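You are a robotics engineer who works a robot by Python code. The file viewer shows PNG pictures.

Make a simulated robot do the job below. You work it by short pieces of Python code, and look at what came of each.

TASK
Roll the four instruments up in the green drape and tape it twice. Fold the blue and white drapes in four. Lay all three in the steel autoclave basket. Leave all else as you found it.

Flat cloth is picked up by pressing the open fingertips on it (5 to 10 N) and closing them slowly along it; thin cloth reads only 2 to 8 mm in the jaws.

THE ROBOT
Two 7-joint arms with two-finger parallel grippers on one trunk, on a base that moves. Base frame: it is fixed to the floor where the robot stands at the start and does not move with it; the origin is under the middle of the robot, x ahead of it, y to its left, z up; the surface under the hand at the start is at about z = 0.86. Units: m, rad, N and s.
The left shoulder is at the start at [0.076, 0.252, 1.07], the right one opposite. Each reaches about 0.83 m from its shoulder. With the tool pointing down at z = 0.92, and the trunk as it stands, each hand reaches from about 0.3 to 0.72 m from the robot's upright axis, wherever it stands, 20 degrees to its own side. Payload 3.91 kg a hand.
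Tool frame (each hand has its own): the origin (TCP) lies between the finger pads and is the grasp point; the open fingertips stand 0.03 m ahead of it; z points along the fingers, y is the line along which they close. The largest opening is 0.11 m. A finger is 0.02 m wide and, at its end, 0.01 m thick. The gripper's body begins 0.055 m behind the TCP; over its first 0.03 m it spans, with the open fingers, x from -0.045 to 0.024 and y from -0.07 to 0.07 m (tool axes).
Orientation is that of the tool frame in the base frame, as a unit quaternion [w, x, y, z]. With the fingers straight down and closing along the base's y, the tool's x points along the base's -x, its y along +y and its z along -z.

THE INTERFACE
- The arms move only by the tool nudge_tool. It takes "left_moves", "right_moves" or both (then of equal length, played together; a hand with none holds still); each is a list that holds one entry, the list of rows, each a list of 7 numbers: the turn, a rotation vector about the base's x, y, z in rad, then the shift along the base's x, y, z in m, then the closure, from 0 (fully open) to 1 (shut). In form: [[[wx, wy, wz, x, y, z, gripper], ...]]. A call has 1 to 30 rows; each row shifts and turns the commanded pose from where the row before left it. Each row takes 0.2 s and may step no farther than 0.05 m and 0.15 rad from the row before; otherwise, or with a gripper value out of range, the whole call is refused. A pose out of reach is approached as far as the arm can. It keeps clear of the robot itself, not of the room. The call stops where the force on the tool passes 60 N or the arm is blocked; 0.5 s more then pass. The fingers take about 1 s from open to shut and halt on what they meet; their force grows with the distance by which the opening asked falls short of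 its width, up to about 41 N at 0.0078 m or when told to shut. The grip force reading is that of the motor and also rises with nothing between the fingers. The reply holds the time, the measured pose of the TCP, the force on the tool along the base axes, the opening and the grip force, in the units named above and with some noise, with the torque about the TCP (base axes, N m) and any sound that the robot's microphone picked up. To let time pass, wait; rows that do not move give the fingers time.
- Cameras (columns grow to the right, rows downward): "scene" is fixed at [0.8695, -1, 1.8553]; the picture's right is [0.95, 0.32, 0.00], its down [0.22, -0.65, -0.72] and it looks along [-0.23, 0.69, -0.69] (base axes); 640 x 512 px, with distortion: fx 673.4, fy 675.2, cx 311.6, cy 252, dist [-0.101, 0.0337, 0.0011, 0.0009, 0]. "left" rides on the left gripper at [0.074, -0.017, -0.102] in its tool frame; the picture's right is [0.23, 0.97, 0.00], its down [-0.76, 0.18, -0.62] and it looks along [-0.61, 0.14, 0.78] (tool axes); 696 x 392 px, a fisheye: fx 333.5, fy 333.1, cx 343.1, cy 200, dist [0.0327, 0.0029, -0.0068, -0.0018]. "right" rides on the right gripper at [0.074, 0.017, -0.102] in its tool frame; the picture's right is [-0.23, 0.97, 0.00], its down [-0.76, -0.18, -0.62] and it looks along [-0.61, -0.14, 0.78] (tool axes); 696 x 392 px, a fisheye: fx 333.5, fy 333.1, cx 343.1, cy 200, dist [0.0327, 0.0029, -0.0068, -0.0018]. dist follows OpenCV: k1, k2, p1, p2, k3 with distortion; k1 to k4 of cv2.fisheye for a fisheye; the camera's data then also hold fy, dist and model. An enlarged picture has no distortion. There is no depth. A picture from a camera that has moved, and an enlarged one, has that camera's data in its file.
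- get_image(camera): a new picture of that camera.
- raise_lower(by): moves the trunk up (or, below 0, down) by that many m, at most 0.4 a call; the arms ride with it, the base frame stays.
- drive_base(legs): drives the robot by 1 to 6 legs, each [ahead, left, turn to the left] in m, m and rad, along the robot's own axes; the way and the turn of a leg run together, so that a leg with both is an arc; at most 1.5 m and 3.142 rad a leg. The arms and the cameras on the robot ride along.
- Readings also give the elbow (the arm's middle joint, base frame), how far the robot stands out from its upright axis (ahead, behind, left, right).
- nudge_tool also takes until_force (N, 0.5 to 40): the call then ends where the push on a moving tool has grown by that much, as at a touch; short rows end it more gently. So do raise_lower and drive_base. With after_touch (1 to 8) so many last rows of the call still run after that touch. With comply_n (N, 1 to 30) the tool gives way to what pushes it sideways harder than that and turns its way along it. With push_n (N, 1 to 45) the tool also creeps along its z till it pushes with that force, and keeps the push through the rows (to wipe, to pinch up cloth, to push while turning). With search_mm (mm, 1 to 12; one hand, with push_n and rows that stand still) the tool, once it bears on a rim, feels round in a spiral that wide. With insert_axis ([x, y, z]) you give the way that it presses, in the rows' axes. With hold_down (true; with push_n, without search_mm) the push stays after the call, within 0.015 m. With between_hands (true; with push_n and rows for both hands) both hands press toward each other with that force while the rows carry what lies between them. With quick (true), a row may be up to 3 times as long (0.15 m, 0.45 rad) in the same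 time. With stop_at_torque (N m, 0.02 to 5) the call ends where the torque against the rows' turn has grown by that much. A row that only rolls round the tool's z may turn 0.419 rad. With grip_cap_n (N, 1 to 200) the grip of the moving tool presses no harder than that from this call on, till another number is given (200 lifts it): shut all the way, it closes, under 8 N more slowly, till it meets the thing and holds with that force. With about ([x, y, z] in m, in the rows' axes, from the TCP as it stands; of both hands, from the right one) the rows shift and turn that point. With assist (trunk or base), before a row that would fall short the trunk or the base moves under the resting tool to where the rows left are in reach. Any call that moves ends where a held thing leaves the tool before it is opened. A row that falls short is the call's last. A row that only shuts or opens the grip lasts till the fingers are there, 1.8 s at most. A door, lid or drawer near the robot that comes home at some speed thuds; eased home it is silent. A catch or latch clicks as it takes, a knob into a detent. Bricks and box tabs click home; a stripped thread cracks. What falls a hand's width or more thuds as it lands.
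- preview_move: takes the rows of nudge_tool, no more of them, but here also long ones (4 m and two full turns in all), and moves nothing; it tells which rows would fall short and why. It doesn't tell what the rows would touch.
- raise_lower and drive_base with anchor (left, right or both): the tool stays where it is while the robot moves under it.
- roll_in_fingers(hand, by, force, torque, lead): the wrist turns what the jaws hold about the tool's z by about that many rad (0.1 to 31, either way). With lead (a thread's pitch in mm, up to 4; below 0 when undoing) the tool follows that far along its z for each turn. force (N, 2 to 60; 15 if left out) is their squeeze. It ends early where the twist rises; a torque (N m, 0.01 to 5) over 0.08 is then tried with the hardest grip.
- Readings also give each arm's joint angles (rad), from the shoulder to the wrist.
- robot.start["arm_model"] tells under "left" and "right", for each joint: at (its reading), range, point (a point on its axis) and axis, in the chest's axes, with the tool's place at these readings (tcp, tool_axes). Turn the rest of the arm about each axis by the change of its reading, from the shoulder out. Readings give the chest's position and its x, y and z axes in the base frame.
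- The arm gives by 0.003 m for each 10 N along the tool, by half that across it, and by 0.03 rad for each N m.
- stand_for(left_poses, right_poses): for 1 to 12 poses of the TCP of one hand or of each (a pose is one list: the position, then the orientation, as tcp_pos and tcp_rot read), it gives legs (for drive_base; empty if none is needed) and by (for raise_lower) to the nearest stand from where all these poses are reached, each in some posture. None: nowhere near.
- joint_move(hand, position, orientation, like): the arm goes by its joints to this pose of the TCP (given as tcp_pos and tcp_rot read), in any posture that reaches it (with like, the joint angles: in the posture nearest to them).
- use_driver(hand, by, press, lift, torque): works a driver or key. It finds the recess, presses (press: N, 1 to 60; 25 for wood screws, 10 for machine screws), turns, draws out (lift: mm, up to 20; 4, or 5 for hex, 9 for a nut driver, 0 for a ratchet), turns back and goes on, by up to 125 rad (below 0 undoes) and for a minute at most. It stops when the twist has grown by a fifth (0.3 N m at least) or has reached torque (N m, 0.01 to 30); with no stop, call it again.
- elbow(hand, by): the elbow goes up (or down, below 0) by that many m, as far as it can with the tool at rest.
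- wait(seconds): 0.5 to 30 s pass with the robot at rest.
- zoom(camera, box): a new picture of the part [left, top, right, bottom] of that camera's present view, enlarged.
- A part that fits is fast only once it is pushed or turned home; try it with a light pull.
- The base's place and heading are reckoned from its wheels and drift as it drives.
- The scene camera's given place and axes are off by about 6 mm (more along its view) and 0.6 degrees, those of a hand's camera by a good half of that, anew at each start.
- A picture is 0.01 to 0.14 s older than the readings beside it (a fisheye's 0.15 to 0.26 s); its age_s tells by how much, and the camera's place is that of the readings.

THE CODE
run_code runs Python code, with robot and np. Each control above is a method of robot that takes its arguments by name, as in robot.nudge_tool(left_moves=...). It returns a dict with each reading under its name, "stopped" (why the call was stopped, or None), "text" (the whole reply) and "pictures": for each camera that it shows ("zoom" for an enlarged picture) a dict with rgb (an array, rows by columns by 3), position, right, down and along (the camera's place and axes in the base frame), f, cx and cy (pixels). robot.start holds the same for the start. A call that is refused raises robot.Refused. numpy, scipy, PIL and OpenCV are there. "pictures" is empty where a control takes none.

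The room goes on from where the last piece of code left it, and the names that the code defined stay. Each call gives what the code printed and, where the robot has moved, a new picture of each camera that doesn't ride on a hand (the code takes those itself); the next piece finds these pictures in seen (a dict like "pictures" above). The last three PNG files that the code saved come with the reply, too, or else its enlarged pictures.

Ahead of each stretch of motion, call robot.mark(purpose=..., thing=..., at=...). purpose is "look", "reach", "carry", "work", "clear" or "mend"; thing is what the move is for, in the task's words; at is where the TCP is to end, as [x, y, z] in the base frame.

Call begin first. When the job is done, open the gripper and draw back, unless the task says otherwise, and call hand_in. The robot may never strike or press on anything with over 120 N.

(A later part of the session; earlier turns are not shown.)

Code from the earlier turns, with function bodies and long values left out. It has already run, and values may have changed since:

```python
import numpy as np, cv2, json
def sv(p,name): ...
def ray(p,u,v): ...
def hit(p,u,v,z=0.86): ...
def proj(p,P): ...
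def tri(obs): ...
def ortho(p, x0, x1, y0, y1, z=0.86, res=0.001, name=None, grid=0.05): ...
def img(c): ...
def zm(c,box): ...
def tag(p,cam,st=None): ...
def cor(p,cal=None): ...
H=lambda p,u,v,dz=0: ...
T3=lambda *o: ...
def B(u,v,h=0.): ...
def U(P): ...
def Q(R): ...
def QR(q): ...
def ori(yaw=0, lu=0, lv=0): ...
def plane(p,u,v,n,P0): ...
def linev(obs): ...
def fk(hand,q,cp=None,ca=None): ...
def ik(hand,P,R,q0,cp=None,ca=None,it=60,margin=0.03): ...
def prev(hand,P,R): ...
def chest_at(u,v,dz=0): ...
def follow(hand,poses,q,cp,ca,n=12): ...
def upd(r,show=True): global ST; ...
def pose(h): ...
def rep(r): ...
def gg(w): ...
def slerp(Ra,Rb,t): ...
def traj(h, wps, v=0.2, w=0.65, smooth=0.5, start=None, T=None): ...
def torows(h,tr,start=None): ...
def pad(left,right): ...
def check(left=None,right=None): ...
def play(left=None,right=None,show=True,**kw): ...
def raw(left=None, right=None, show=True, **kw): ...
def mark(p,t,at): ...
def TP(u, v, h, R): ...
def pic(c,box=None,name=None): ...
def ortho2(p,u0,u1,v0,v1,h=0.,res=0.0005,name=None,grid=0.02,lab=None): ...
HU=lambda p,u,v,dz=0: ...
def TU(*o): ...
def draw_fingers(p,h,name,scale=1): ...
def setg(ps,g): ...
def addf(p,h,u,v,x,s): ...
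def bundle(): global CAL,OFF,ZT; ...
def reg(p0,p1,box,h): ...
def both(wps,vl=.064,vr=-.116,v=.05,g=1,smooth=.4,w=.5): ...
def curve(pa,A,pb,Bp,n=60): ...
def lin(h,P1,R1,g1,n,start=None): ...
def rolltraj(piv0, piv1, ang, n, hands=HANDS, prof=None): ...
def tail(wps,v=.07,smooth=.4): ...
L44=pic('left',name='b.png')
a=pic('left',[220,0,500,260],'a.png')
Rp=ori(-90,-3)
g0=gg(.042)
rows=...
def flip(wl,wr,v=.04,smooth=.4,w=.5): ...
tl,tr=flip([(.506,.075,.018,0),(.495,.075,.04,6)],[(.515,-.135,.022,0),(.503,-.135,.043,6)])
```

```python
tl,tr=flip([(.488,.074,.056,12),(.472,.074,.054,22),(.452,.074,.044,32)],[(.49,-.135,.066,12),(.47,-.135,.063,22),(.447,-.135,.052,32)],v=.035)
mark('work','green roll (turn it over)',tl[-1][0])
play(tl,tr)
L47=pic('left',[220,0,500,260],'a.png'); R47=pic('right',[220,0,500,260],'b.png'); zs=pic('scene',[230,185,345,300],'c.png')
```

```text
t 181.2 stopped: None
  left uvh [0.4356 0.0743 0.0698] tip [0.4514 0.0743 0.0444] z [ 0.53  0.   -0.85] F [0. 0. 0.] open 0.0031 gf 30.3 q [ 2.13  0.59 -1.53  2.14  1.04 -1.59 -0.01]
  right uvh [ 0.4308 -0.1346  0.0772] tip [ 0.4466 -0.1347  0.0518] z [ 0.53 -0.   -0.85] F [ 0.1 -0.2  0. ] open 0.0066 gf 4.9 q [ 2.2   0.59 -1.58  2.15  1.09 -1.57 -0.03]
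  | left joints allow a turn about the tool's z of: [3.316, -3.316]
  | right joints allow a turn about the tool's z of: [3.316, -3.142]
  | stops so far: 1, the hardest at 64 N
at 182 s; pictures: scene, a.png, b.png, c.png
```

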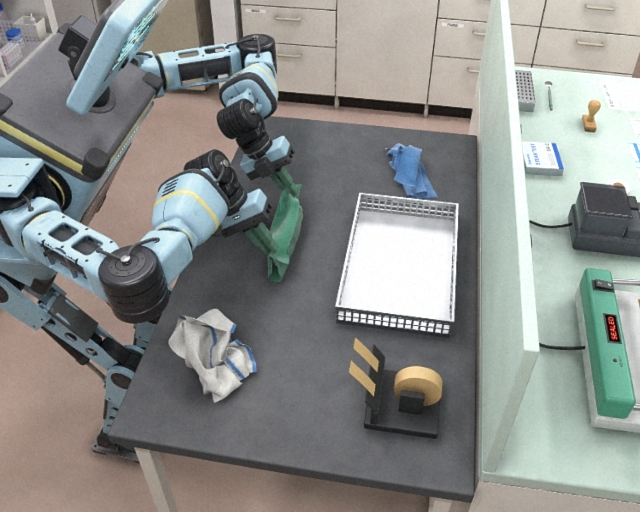

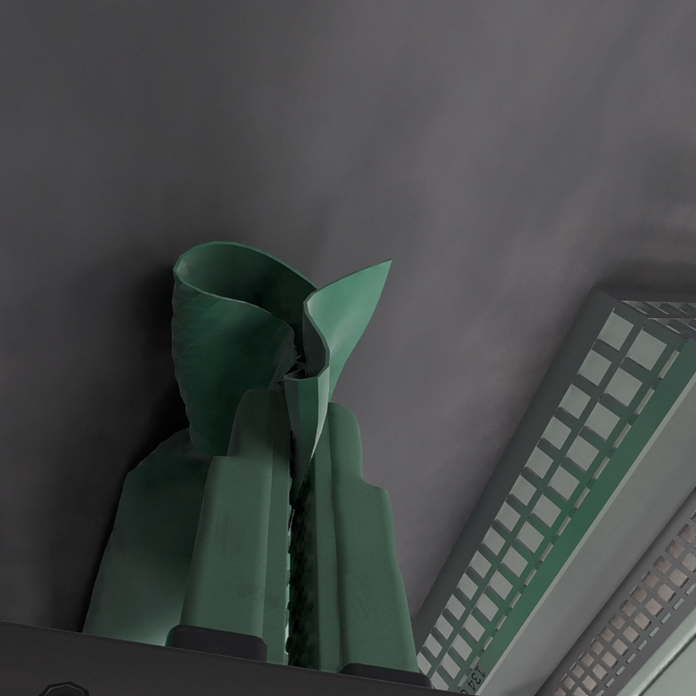

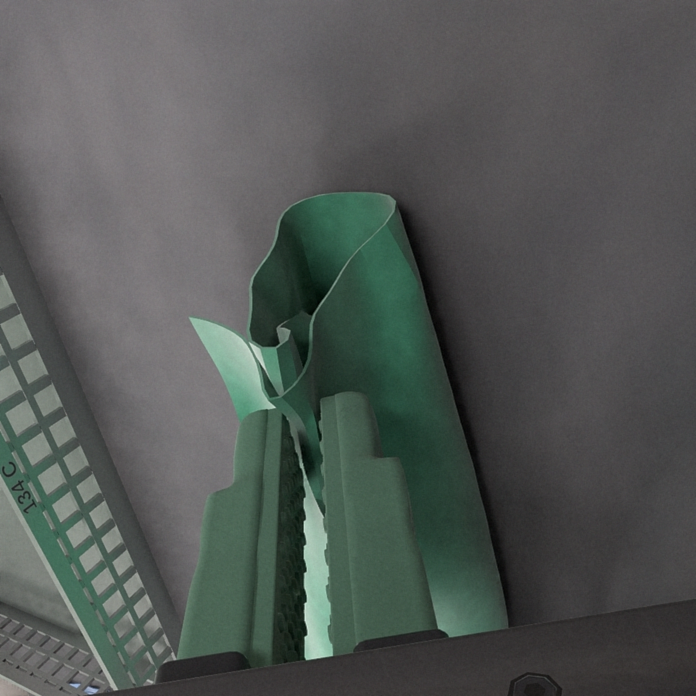

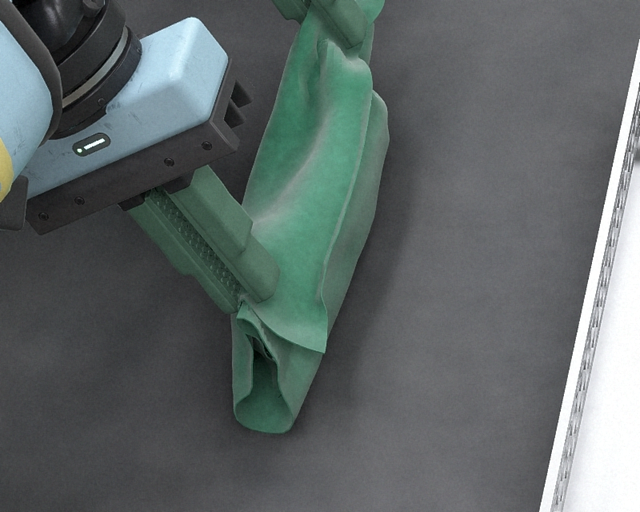

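```python
tl,tr=flip([(.432,.075,.034,38),(.412,.075,.02,42)],[(.425,-.136,.038,38),(.402,-.136,.021,42)],v=.03)
print(check(tl,tr))
mark('work','green roll (turn it over)',tl[-1][0])
play(tl,tr)
L48=pic('left',name='a.png'); R48=pic('right',name='b.png'); zs=pic('scene',[220,185,335,300],'c.png')
```

```text
every row is in reach
t 184.4 stopped: None
  left uvh [0.3919 0.0746 0.0424] tip [0.4119 0.0746 0.0201] z [ 0.67 -0.   -0.74] F [0.1 0.7 0.7] open 0.0031 gf 30.4 q [ 2.07  0.59 -1.65  2.37  0.75 -1.68  0.21]
  right uvh [ 0.3817 -0.1361  0.0432] tip [ 0.4018 -0.1361  0.021 ] z [ 0.67  0.   -0.74] F [ 0.1 -0.4 -0.4] open 0.002 gf 36.1 q [ 2.12  0.58 -1.7   2.4   0.76 -1.67  0.21]
  | left joints allow a turn about the tool's z of: [3.84, -3.316]
  | right joints allow a turn about the tool's z of: [3.316, -3.84]
  | stops so far: 1, the hardest at 64 N
at 186 s; pictures: scene, a.png, b.png, c.png
```

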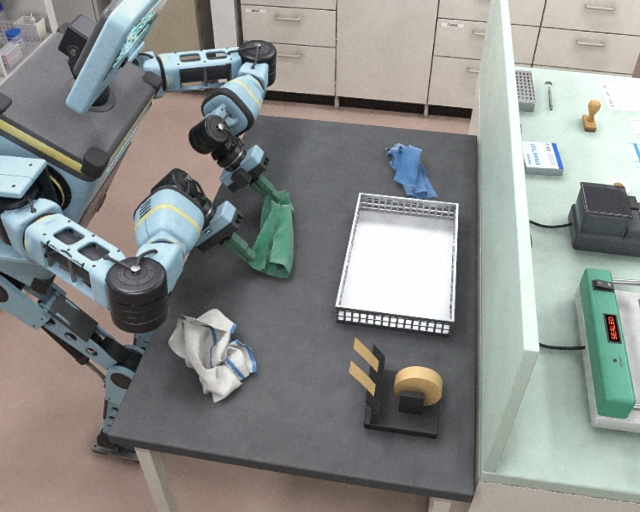

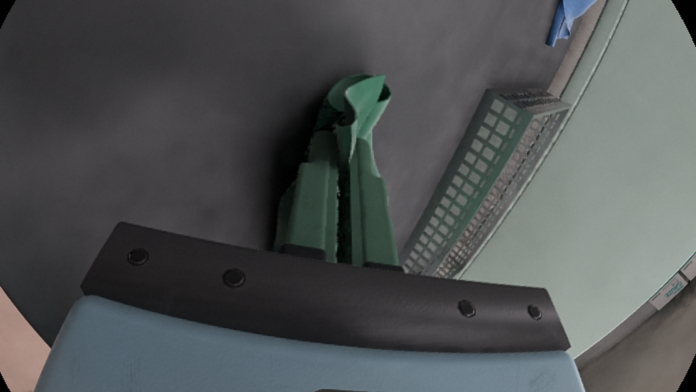

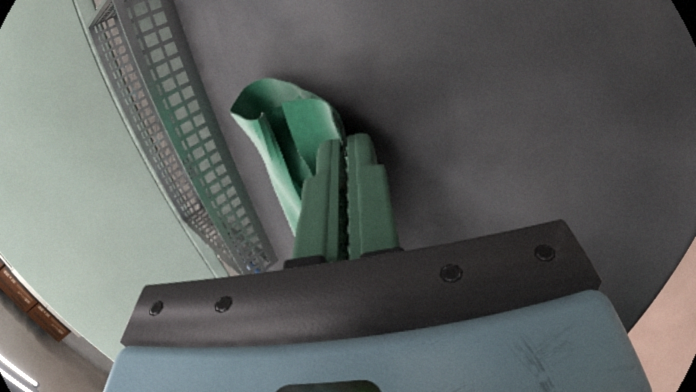

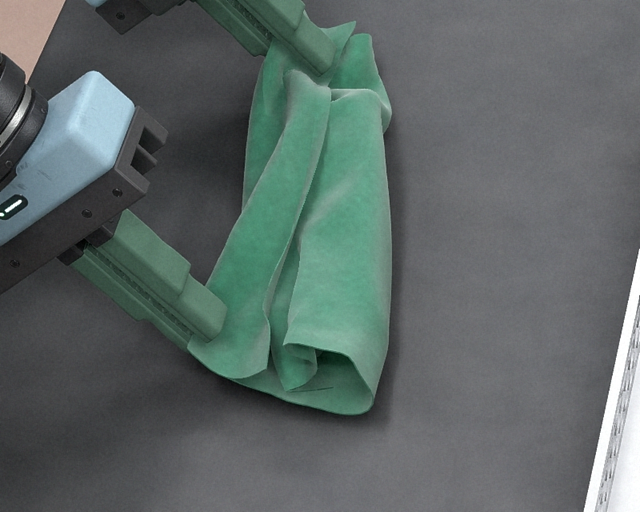

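```python
a=pic('scene',[245,185,305,285],'a.png'); b=pic('right',[210,60,370,250],'b.png'); c=pic('left',[260,50,420,260],'c.png')
print('rear',[HU(zs,*p,.01).round(3) for p in[(376,400),(389,340),(392,250),(386,160),(391,115),(372,40)]])
print('front',[HU(zs,*p,.008).round(3) for p in[(244,200),(247,120),(262,60)]])
print('inner fold end',TU((zs,287,344),(R48,263,114)),'tail corner',TU((zs,267,372),(R48,283,103)))
```

```text
rear [array([ 0.488, -0.154,  0.01 ]), array([ 0.486, -0.113,  0.01 ]), array([ 0.475, -0.051,  0.01 ]), array([0.459, 0.016, 0.01 ]), array([0.455, 0.051, 0.01 ]), array([0.432, 0.111, 0.01 ])]
front [array([ 0.394, -0.024,  0.008]), array([0.381, 0.037, 0.008]), array([0.378, 0.087, 0.008])]
inner fold end (array([ 0.4465, -0.1541,  0.0346]), array([0.0038, 0.0038])) tail corner (array([ 0.4382, -0.1593,  0.0243]), array([0.0008, 0.0008]))
at 187 s; pictures: a.png, b.png, c.png
```

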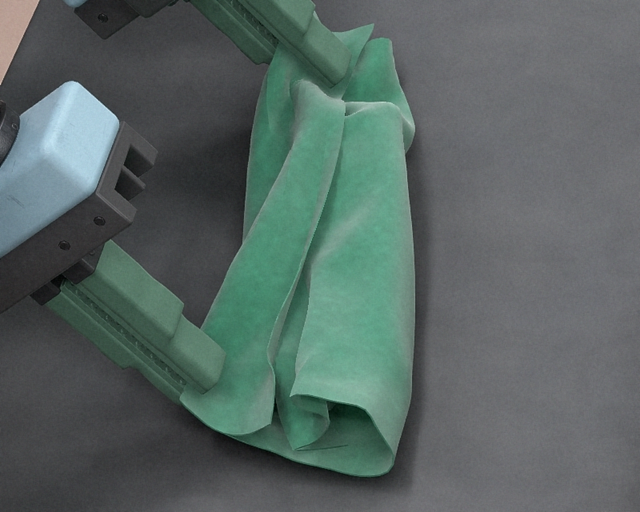

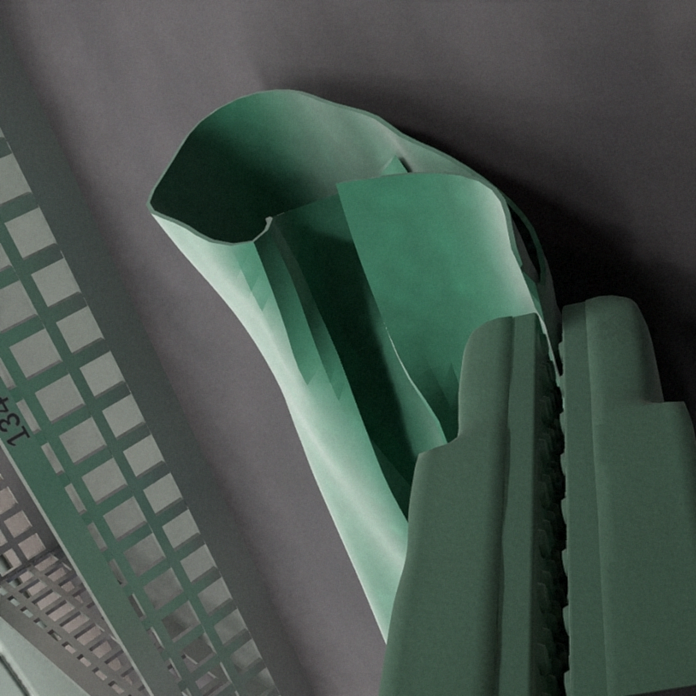

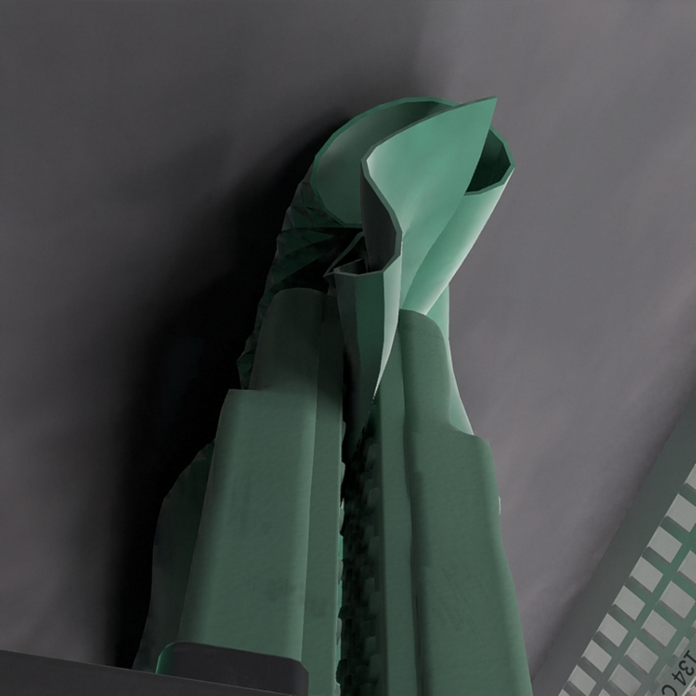

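```python
tr=traj('right',[(TP(.412,-.135,.042,ori(96,28)),ori(96,28),1),(TP(.44,-.133,.052,ori(98,8)),ori(98,8),1),(TP(.468,-.129,.044,ori(98,-5)),ori(98,-5),1)],v=.035,w=.5,smooth=.4)
tl=traj('left',[(TP(.412,.075,.026,ori(-84,25)),ori(-84,25),1)],v=.02,w=.3,smooth=.4)
print(check(tl,tr))
mark('work','green roll (draw the free end over)',tr[-1][0])
play(tl,tr)
L49=pic('left',name='a.png'); R49=pic('right',name='b.png'); zs=pic('scene',[220,185,335,300],'c.png')
```

```text
every row is in reach
t 191.2 stopped: None
  left uvh [0.3994 0.075  0.0527] tip [0.4123 0.0749 0.0256] z [ 0.43 -0.   -0.9 ] F [ 0.   0.1 -0.5] open 0.0031 gf 30.2 q [ 2.1   0.6  -1.52  2.2   1.14 -1.62  0.11]
  right uvh [ 0.4701 -0.1288  0.0744] tip [ 0.4675 -0.1289  0.0445] z [-0.09 -0.   -1.  ] F [-0.4 -0.4 -0.3] open 0.002 gf 35.0 q [ 2.18  0.41 -1.51  1.52  1.7  -1.7  -0.59]
  | left joints allow a turn about the tool's z of: [3.316, -3.142]
  | right joints allow a turn about the tool's z of: [3.665, -2.269]
  | stops so far: 1, the hardest at 64 N
at 191 s; pictures: scene, a.png, b.png, c.png
```

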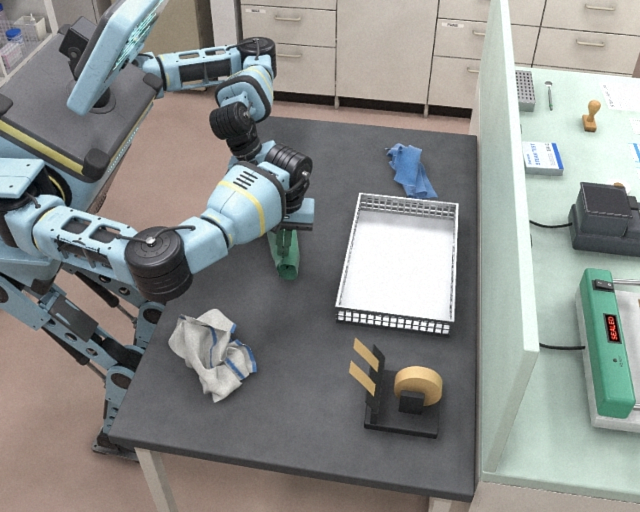

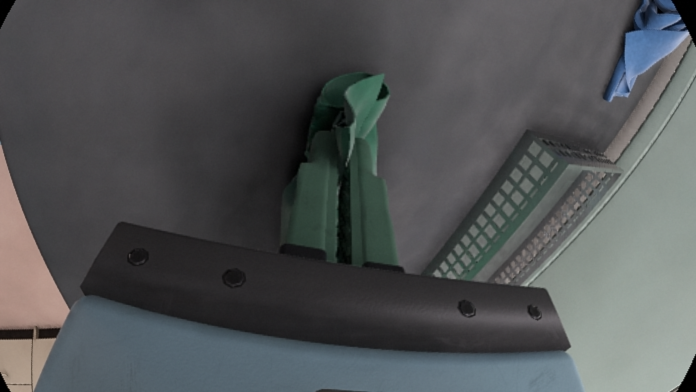

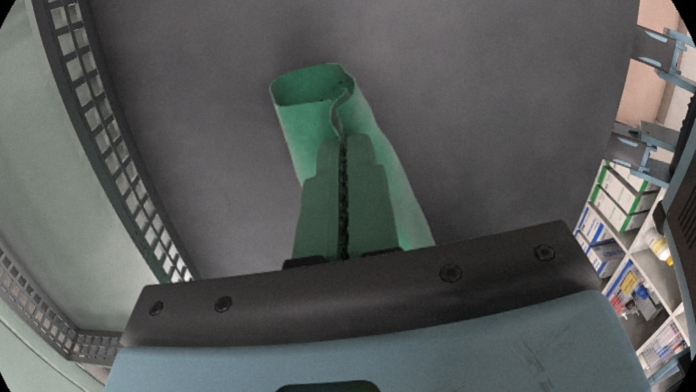

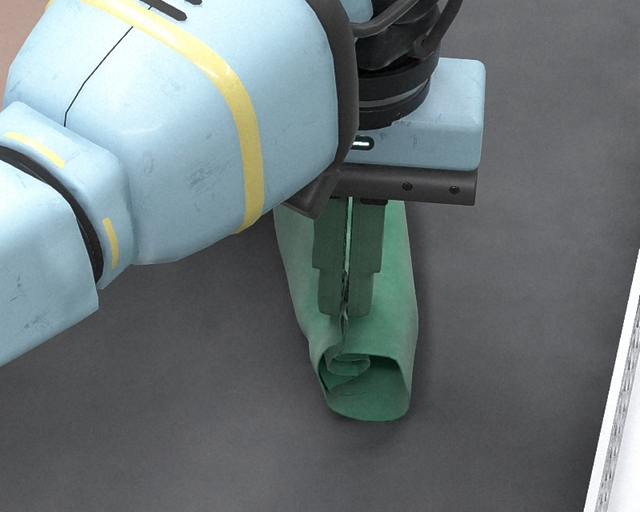

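```python
a=pic('scene',[262,232,312,284],'a.png'); b=pic('right',[255,50,445,260],'b.png')
print('front',[HU(zs,*p,.012).round(3) for p in[(275,215),(285,280),(305,340),(322,395)]],'rear',[HU(zs,*p,.012).round(3) for p in[(405,205),(417,300),(413,380)]])
print('front R',[HU(R49,*p,.012).round(3) for p in[(356,85),(380,130),(405,175),(434,243)]])
```

```text
front [array([ 0.413, -0.037,  0.012]), array([ 0.429, -0.083,  0.012]), array([ 0.448, -0.122,  0.012]), array([ 0.463, -0.157,  0.012])] rear [array([ 0.476, -0.019,  0.012]), array([ 0.495, -0.086,  0.012]), array([ 0.503, -0.14 ,  0.012])]
front R [array([ 0.459, -0.151,  0.012]), array([ 0.448, -0.123,  0.012]), array([ 0.433, -0.091,  0.012]), array([ 0.409, -0.027,  0.012])]
at 191 s; pictures: a.png, b.png
```

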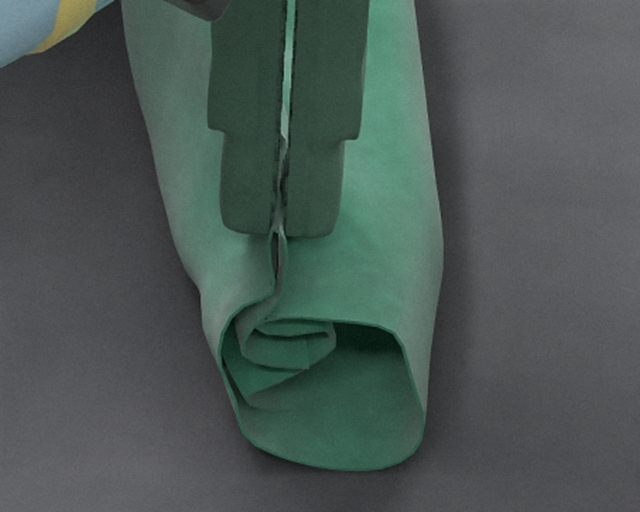

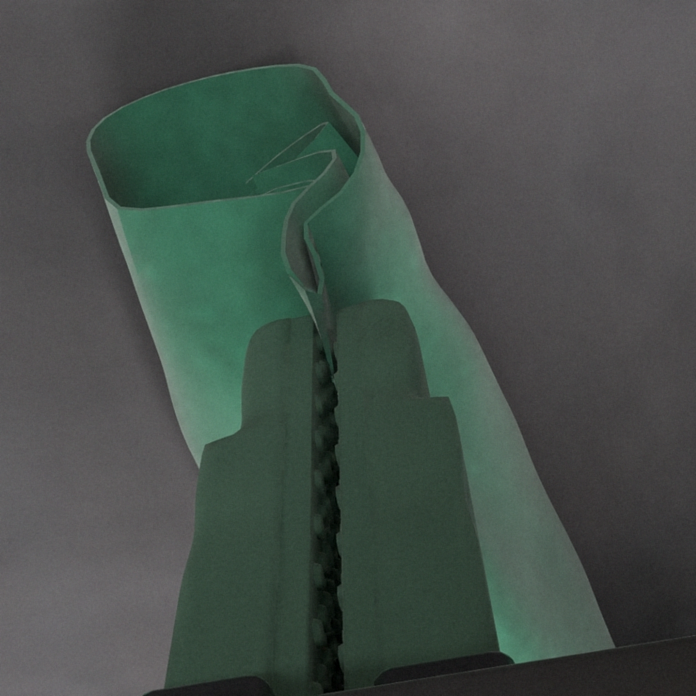

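```python
P,R=pose('left'); Rl=ori(-76,5)
tl=[(P+[0,0,.0005],R,gg(.016)),(P+[0,0,.001],R,gg(.016))]
tl+=traj('left',[(P-R[:,2]*.04,None,None,.06),(TP(.425,.045,.085,Rl),Rl,gg(.05),.08)],start=tl[-1],smooth=.3)
print(check(tl,None))
mark('clear','green roll',tl[-1][0])
play(tl,None)
L50=pic('left',name='a.png'); b=pic('left',[230,0,480,270],'b.png'); zs=pic('scene',[220,185,335,300],'c.png')
```

```text
every row is in reach
t 194.1 stopped: None
  left uvh [0.4224 0.0454 0.1154] tip [0.4248 0.0454 0.0855] z [ 0.08  0.   -1.  ] F [-0.1  0.  -1. ] open 0.0499 gf 0.0 q [ 2.17  0.43 -1.36  1.79  1.59 -1.77  0.04]
  right uvh [ 0.47   -0.1287  0.0745] tip [ 0.4675 -0.1287  0.0446] z [-0.09 -0.   -1.  ] F [-0.4 -0.4 -0.3] open 0.002 gf 35.4 q [ 2.18  0.41 -1.51  1.52  1.7  -1.7  -0.59]
  | left joints allow a turn about the tool's z of: [2.967, -2.967]
  | stops so far: 1, the hardest at 64 N
at 194 s; pictures: scene, a.png, b.png, c.png
```

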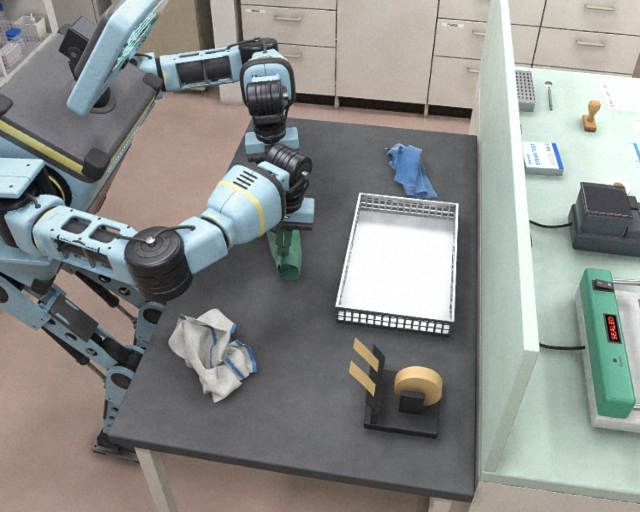

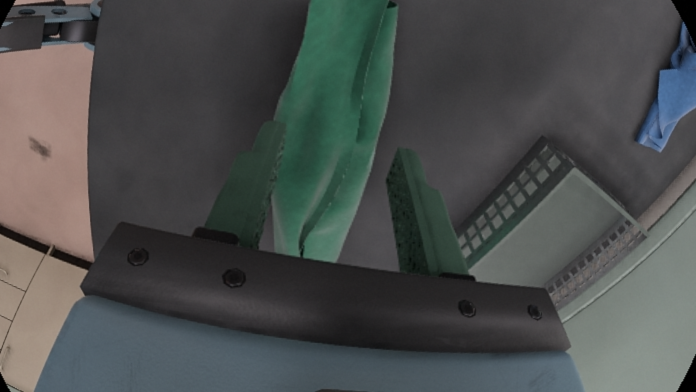

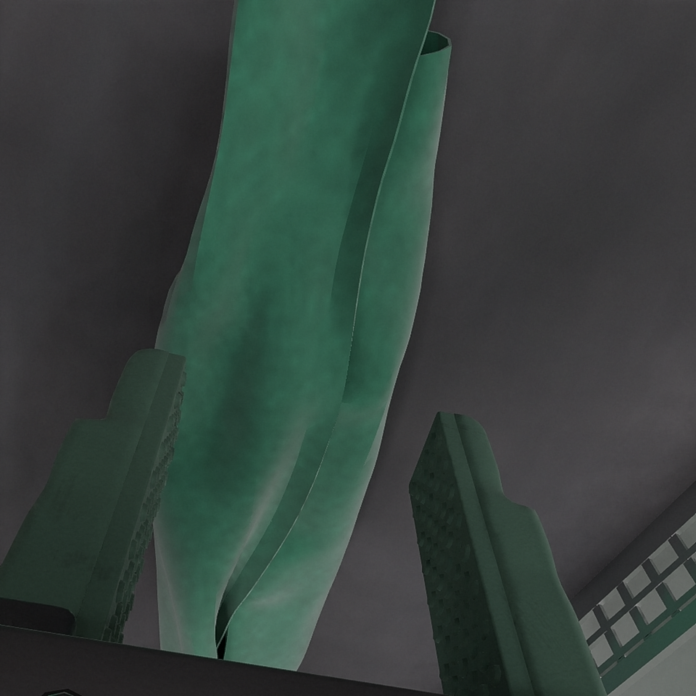

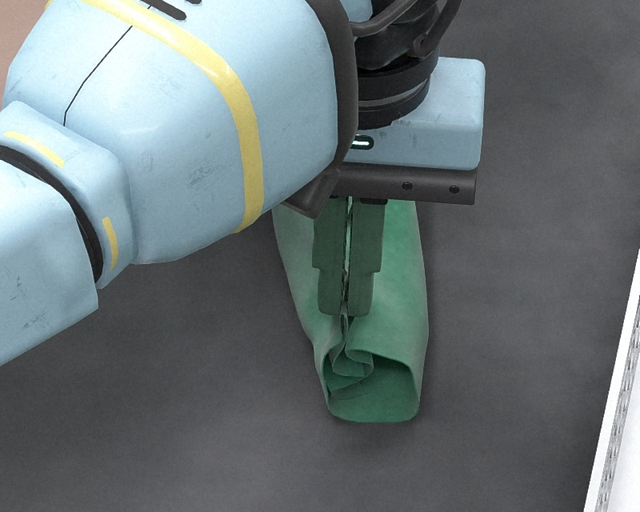

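```python
ortho2(L50,.36,.53,-.13,.13,h=0.025,res=0.0003,name='a.png',grid=.01); ortho2(L50,.36,.53,-.13,.13,h=0.008,res=0.0003,name='b.png',grid=.01);
```

```text
at 194 s; pictures: a.png, b.png
```

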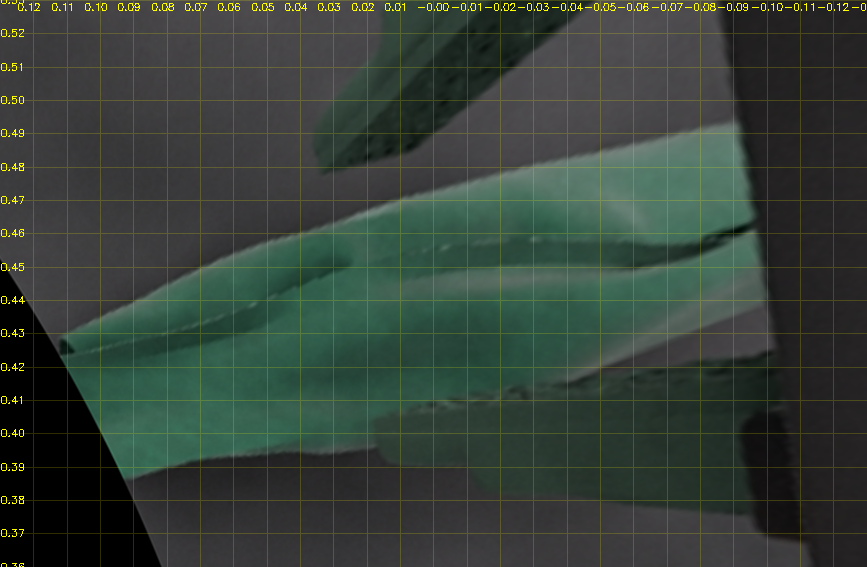

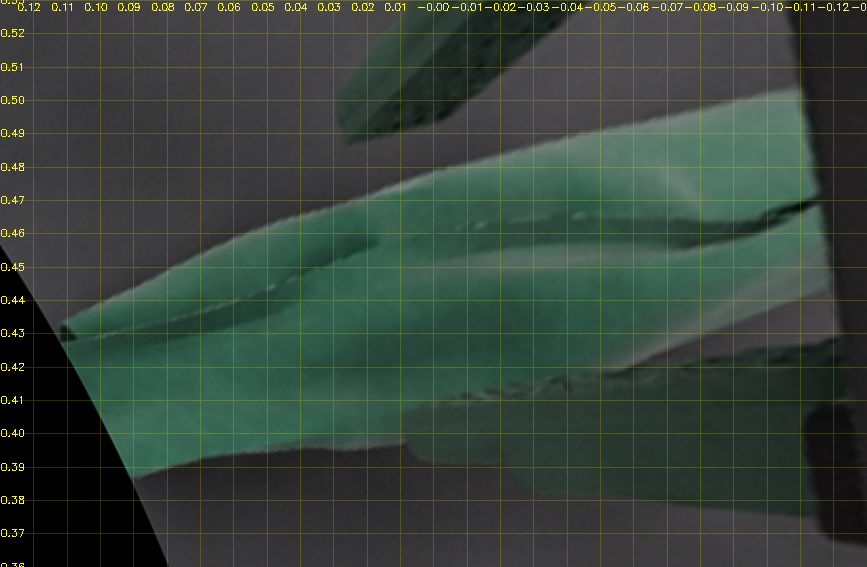

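```python
tr=traj('right',[(TP(.462,-.130,.062,ori(102,15)),ori(102,15),1),(TP(.464,-.130,.070,ori(102,45)),ori(102,45),1)],v=.03,w=.5,smooth=.4)
print(check(None,tr))
mark('mend','green roll (free the tucked end)',tr[-1][0])
play(None,tr)
L51=pic('left',[230,0,480,270],'a.png'); R51=pic('right',[240,30,450,260],'b.png'); zs=pic('scene',[250,205,330,290],'c.png')
```

```text
every row is in reach
t 196.9 stopped: None
  left uvh [0.4226 0.0455 0.115 ] tip [0.425  0.0456 0.0851] z [ 0.08  0.   -1.  ] F [ 0.1  0.2 -0.7] open 0.0499 gf 0.0 q [ 2.17  0.43 -1.36  1.8   1.59 -1.77  0.04]
  right uvh [ 0.4428 -0.1299  0.0907] tip [ 0.464  -0.1298  0.0695] z [ 0.71  0.   -0.71] F [-0.  -0.3 -0.9] open 0.002 gf 35.1 q [ 2.23  0.58 -1.65  2.23  0.85 -1.57 -0.11]
  | right joints allow a turn about the tool's z of: [3.665, -3.316]
  | stops so far: 1, the hardest at 64 N
at 197 s; pictures: scene, a.png, b.png, c.png
```

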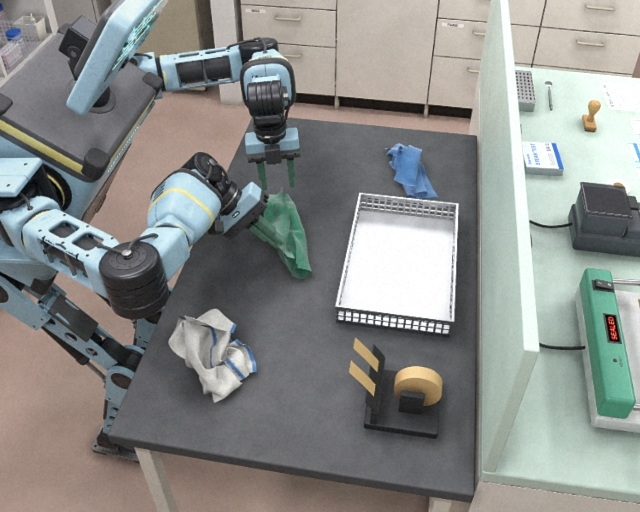

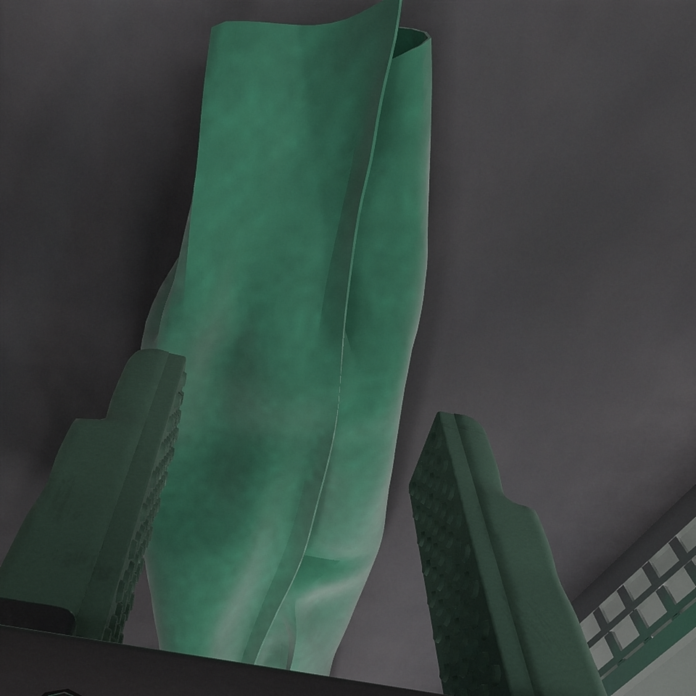

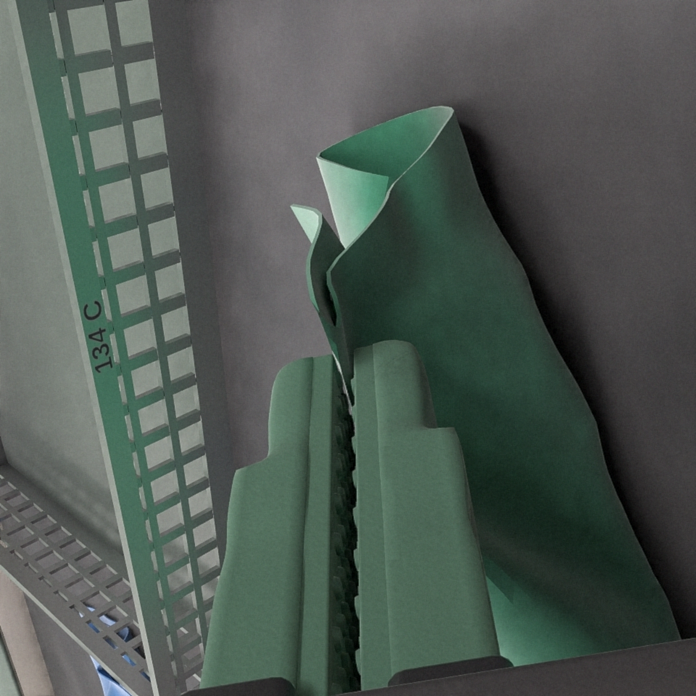

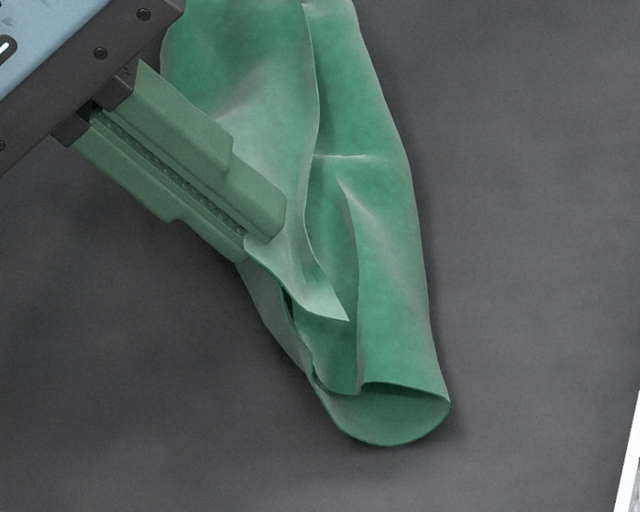

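```python
zs0=pic('scene',[240,180,345,300]); ortho2(zs0,.36,.58,-.2,.14,h=0.015,res=0.0004,name='a.png',grid=.02); ortho2(L51,.36,.58,-.2,.14,h=0.015,res=0.0004,name='b.png',grid=.02);
print('end rear',TU((zs,451,403),(R51,318,157)),'tail corner',TU((zs,349,320),(R51,291,206)),'bottom',TU((zs,385,445),(R51,447,106)))
```

```text
end rear (array([ 0.532 , -0.1431,  0.014 ]), array([0.0007, 0.0007])) tail corner (array([ 0.4985, -0.1494,  0.0533]), array([0.0013, 0.0013])) bottom (array([ 0.5093, -0.1533, -0.0022]), array([0.0025, 0.0025]))
at 197 s; pictures: a.png, b.png
```

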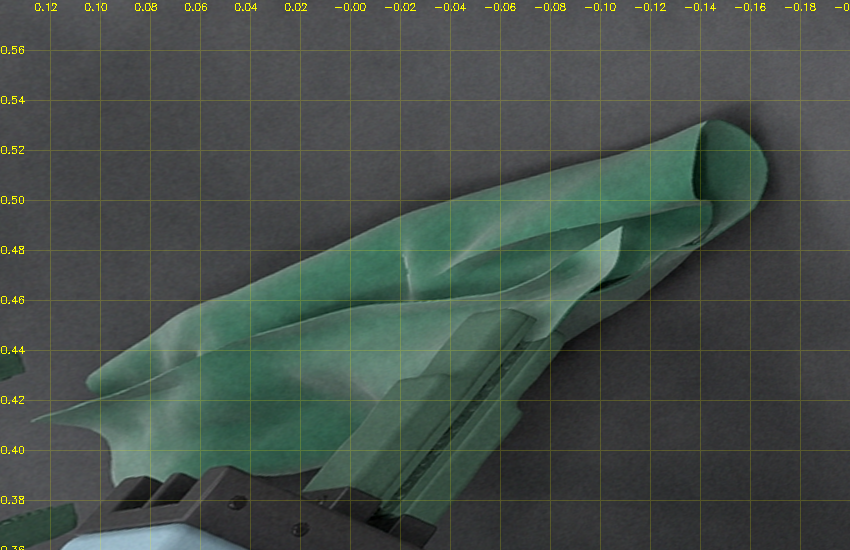

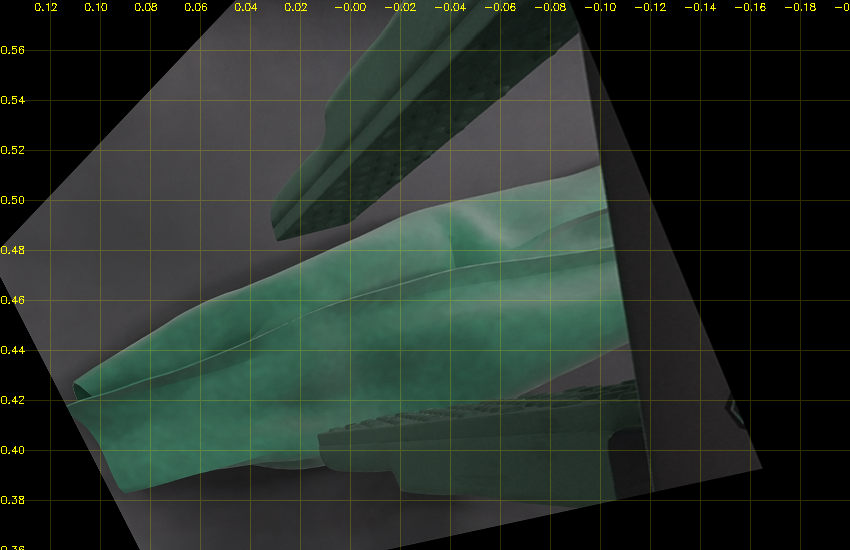

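```python
tr=traj('right',[(TP(.435,-.138,.062,ori(102,25)),ori(102,25),1),(TP(.395,-.148,.04,ori(100,15)),ori(100,15),1),(TP(.362,-.155,.022,ori(98,15)),ori(98,15),1)],v=.045,w=.5,smooth=.4)
print(check(None,tr))
mark('mend','green roll (open the free end to tighten it)',tr[-1][0])
play(None,tr)
L52=pic('left',[180,0,460,270],'a.png'); R52=pic('right',name='b.png'); zs=pic('scene',[215,180,330,300],'c.png')
```

```text
every row is in reach
t 200.4 stopped: None
  left uvh [0.4226 0.0455 0.115 ] tip [0.425  0.0456 0.0851] z [ 0.08  0.   -1.  ] F [-0.  -0.3 -0.4] open 0.0499 gf 0.1 q [ 2.17  0.43 -1.36  1.8   1.58 -1.77  0.04]
  right uvh [ 0.3546 -0.1555  0.0507] tip [ 0.3622 -0.1555  0.0217] z [ 0.26 -0.   -0.97] F [ 0.3  0.2 -0.4] open 0.002 gf 36.0 q [ 2.17  0.66 -1.56  2.27  1.36 -1.59 -0.11]
  | right joints allow a turn about the tool's z of: [3.142, -2.793]
  | stops so far: 1, the hardest at 64 N
at 200 s; pictures: scene, a.png, b.png, c.png
```

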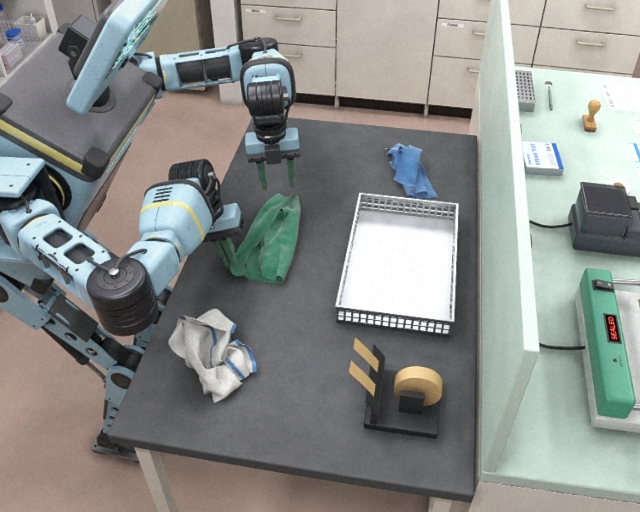

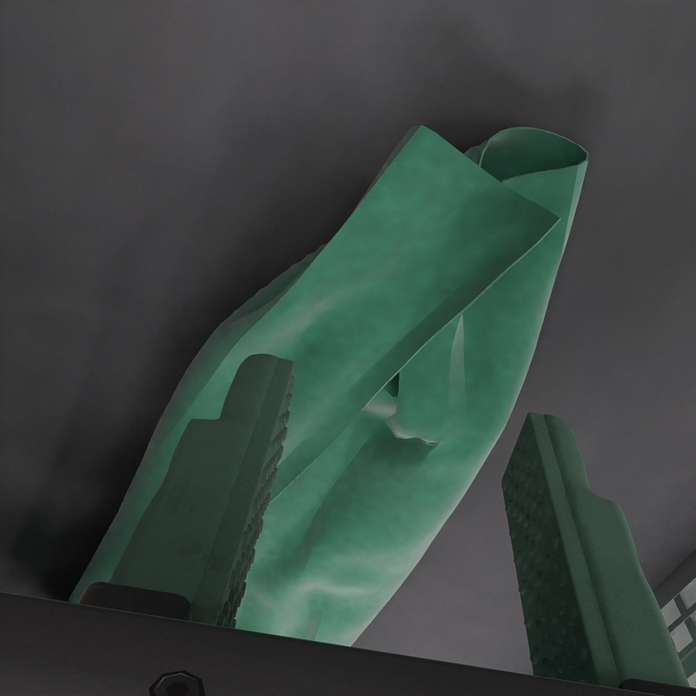

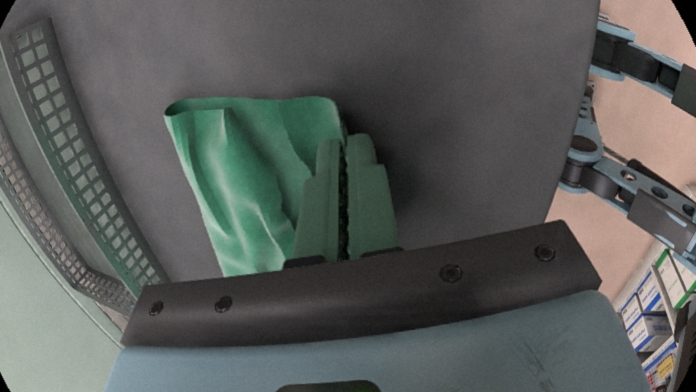

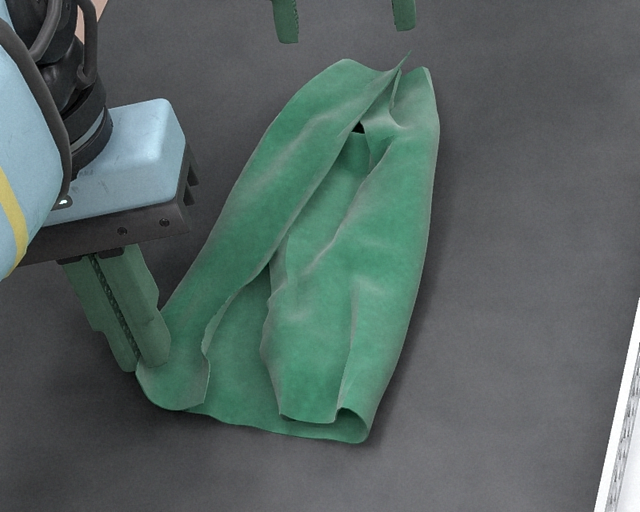

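```python
print('corner',TU((L52,560,216),(zs,410,51)))
curve(zs,[(392,82),(370,110),(345,142),(320,185),(295,228),(275,258)],L52,[(560,216),(510,268),(450,328),(390,385),(340,435),(270,505)])
print('side edge');curve(zs,[(385,72),(362,66),(345,60)],L52,[(560,216),(500,180),(465,152),(421,126),(405,135)])
a=pic('scene',[255,185,310,240],'a.png')
ortho2(zs,.32,.54,-.2,.14,h=0.012,res=0.0004,name='b.png',grid=.02);
```

```text
corner (array([0.4485, 0.0889, 0.0351]), array([0.0004, 0.0004]))
(392, 82) [488. 290.] [0.4432 0.0641 0.0324] err 0.0002
(370, 110) [422. 355.] [0.4363 0.0395 0.0319] err 0.0001
(345, 142) [359. 416.] [0.4286 0.0126 0.0308] err 0.0003
(320, 185) [301. 474.] [ 0.4217 -0.0183  0.0263] err 0.0002
(295, 228) [270. 505.] [ 0.4162 -0.0429  0.0173] err 0.0029
(275, 258) [270. 505.] [ 0.4131 -0.0536  0.0059] err 0.0084
side edge
(385, 72) [496. 177.] [0.434  0.0873 0.0198] err 0.0000
(362, 66) [458. 148.] [0.4211 0.0888 0.0212] err 0.0003
(345, 60) [426. 129.] [0.4116 0.0893 0.0238] err 0.0002
at 200 s; pictures: a.png, b.png
```

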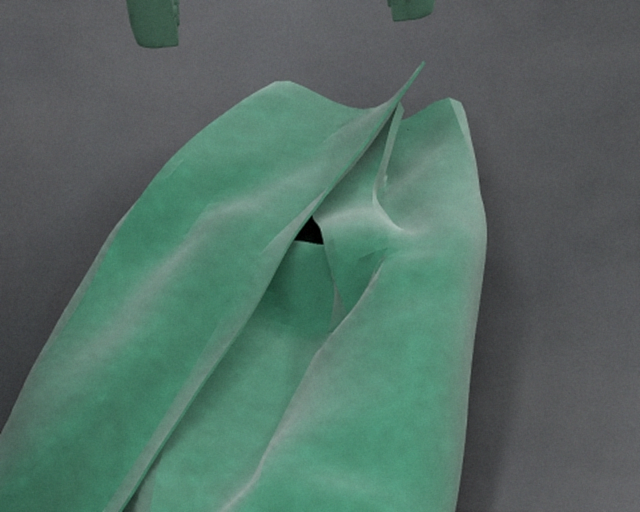

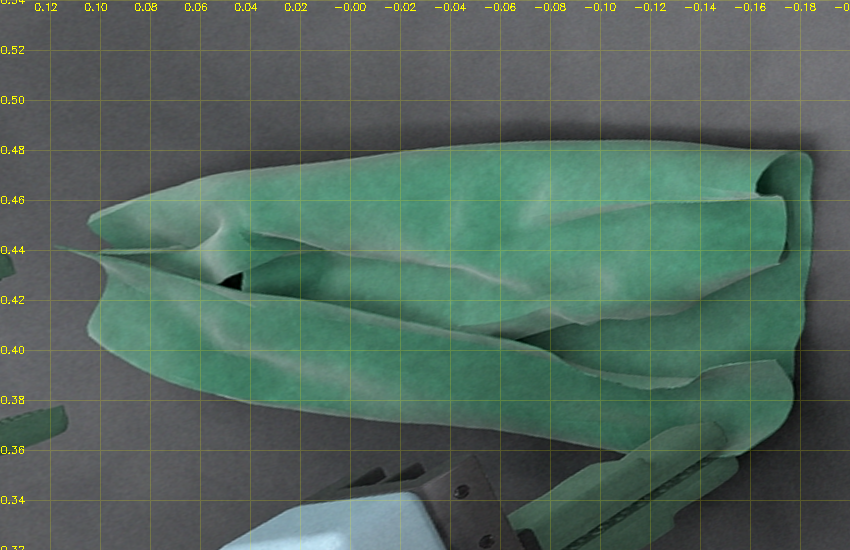

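```python
Rs=ori(-95,-8)
tl=traj('left',[(TP(.452,.032,.045,Rs),Rs,gg(.003),.08)],smooth=.3)
mark('mend','green roll (open the free end)',TP(.34,.04,.01,Rs))
play(tl,None,show=False)
tl=traj('left',[(TP(.451,.032,.026,Rs),None,None),(TP(.43,.034,.02,Rs),None,None),(TP(.39,.038,.019,ori(-95,0)),ori(-95,0),None)],v=.025,smooth=.2)
r=play(tl,None,until_force=2.5)
L53=pic('left',name='a.png'); zs=pic('scene',[215,180,330,300],'c.png')
```

```text
t 203.5 stopped: stopped in row 4 (left hand): the force on the tool changed by as much as was asked; the commanded pose now lies on the row's line, as far along as the tool got
  left uvh [0.4557 0.0314 0.0646] tip [0.4516 0.0314 0.0349] z [-0.14 -0.   -0.99] F [ 0.5 -0.1 -0.3] open 0.0033 gf 0.0 q [ 2.07  0.32 -1.39  1.48  1.64 -1.79 -0.48]
  right uvh [ 0.3544 -0.1555  0.0509] tip [ 0.362  -0.1555  0.0219] z [ 0.26 -0.   -0.97] F [ 0.2 -0.  -0.2] open 0.002 gf 35.0 q [ 2.17  0.66 -1.56  2.27  1.37 -1.59 -0.11]
  | left joints allow a turn about the tool's z of: [2.443, -3.491]
  | stops so far: 1, the hardest at 64 N
  | stopped in row 4 (left hand): the force on the tool changed by as much as was asked; the commanded pose now lies on the row's line, as far along as the tool got
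at 204 s; pictures: scene, a.png, c.png
```

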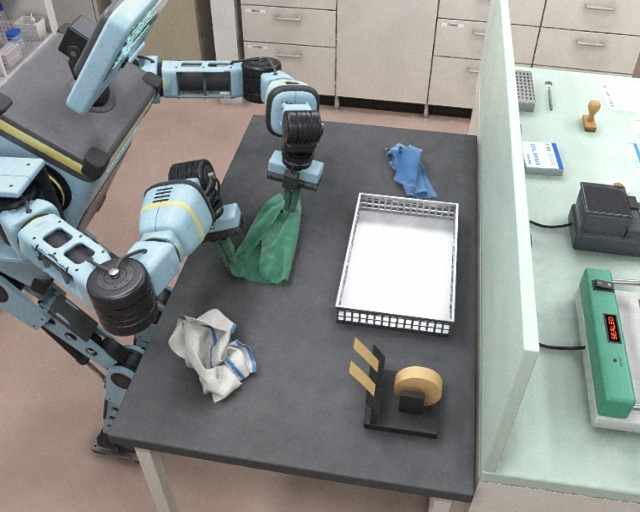

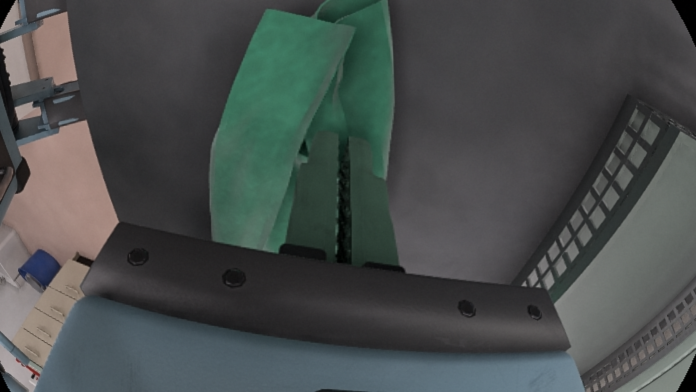

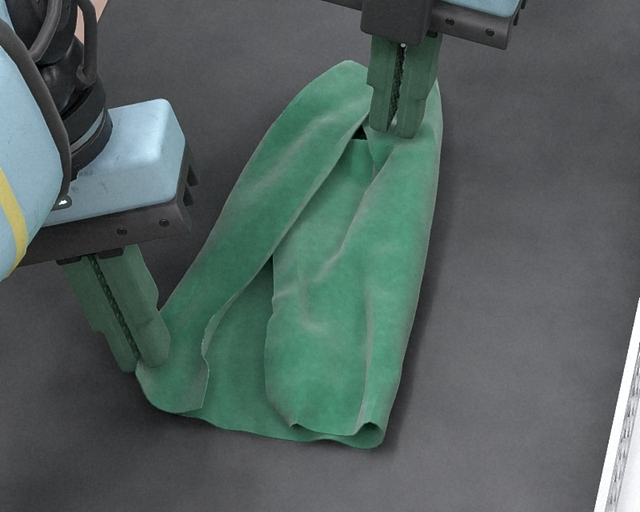

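```python
tl=traj('left',[(TP(.436,.032,.033,Rs),None,None),(TP(.425,.033,.024,Rs),None,None),(TP(.39,.038,.02,ori(-95,0)),ori(-95,0),None)],v=.025,smooth=.2)
r=play(tl,None,until_force=2.5)
L53=pic('left',name='a.png'); zs=pic('scene',[215,180,330,300],'c.png')
```

```text
t 207.1 stopped: None
  left uvh [0.3895 0.0383 0.0499] tip [0.3895 0.0385 0.0199] z [ 0.    0.01 -1.  ] F [ 0.3  0.1 -0.6] open 0.0033 gf 0.0 q [ 2.03  0.43 -1.4   1.88  1.53 -1.73 -0.22]
  right uvh [ 0.3545 -0.1554  0.0509] tip [ 0.3621 -0.1554  0.0219] z [ 0.26 -0.   -0.97] F [ 0.2 -0.  -0.4] open 0.002 gf 36.0 q [ 2.17  0.66 -1.56  2.27  1.37 -1.59 -0.11]
  | left joints allow a turn about the tool's z of: [2.793, -3.142]
  | stops so far: 1, the hardest at 64 N
at 207 s; pictures: scene, a.png, c.png
```

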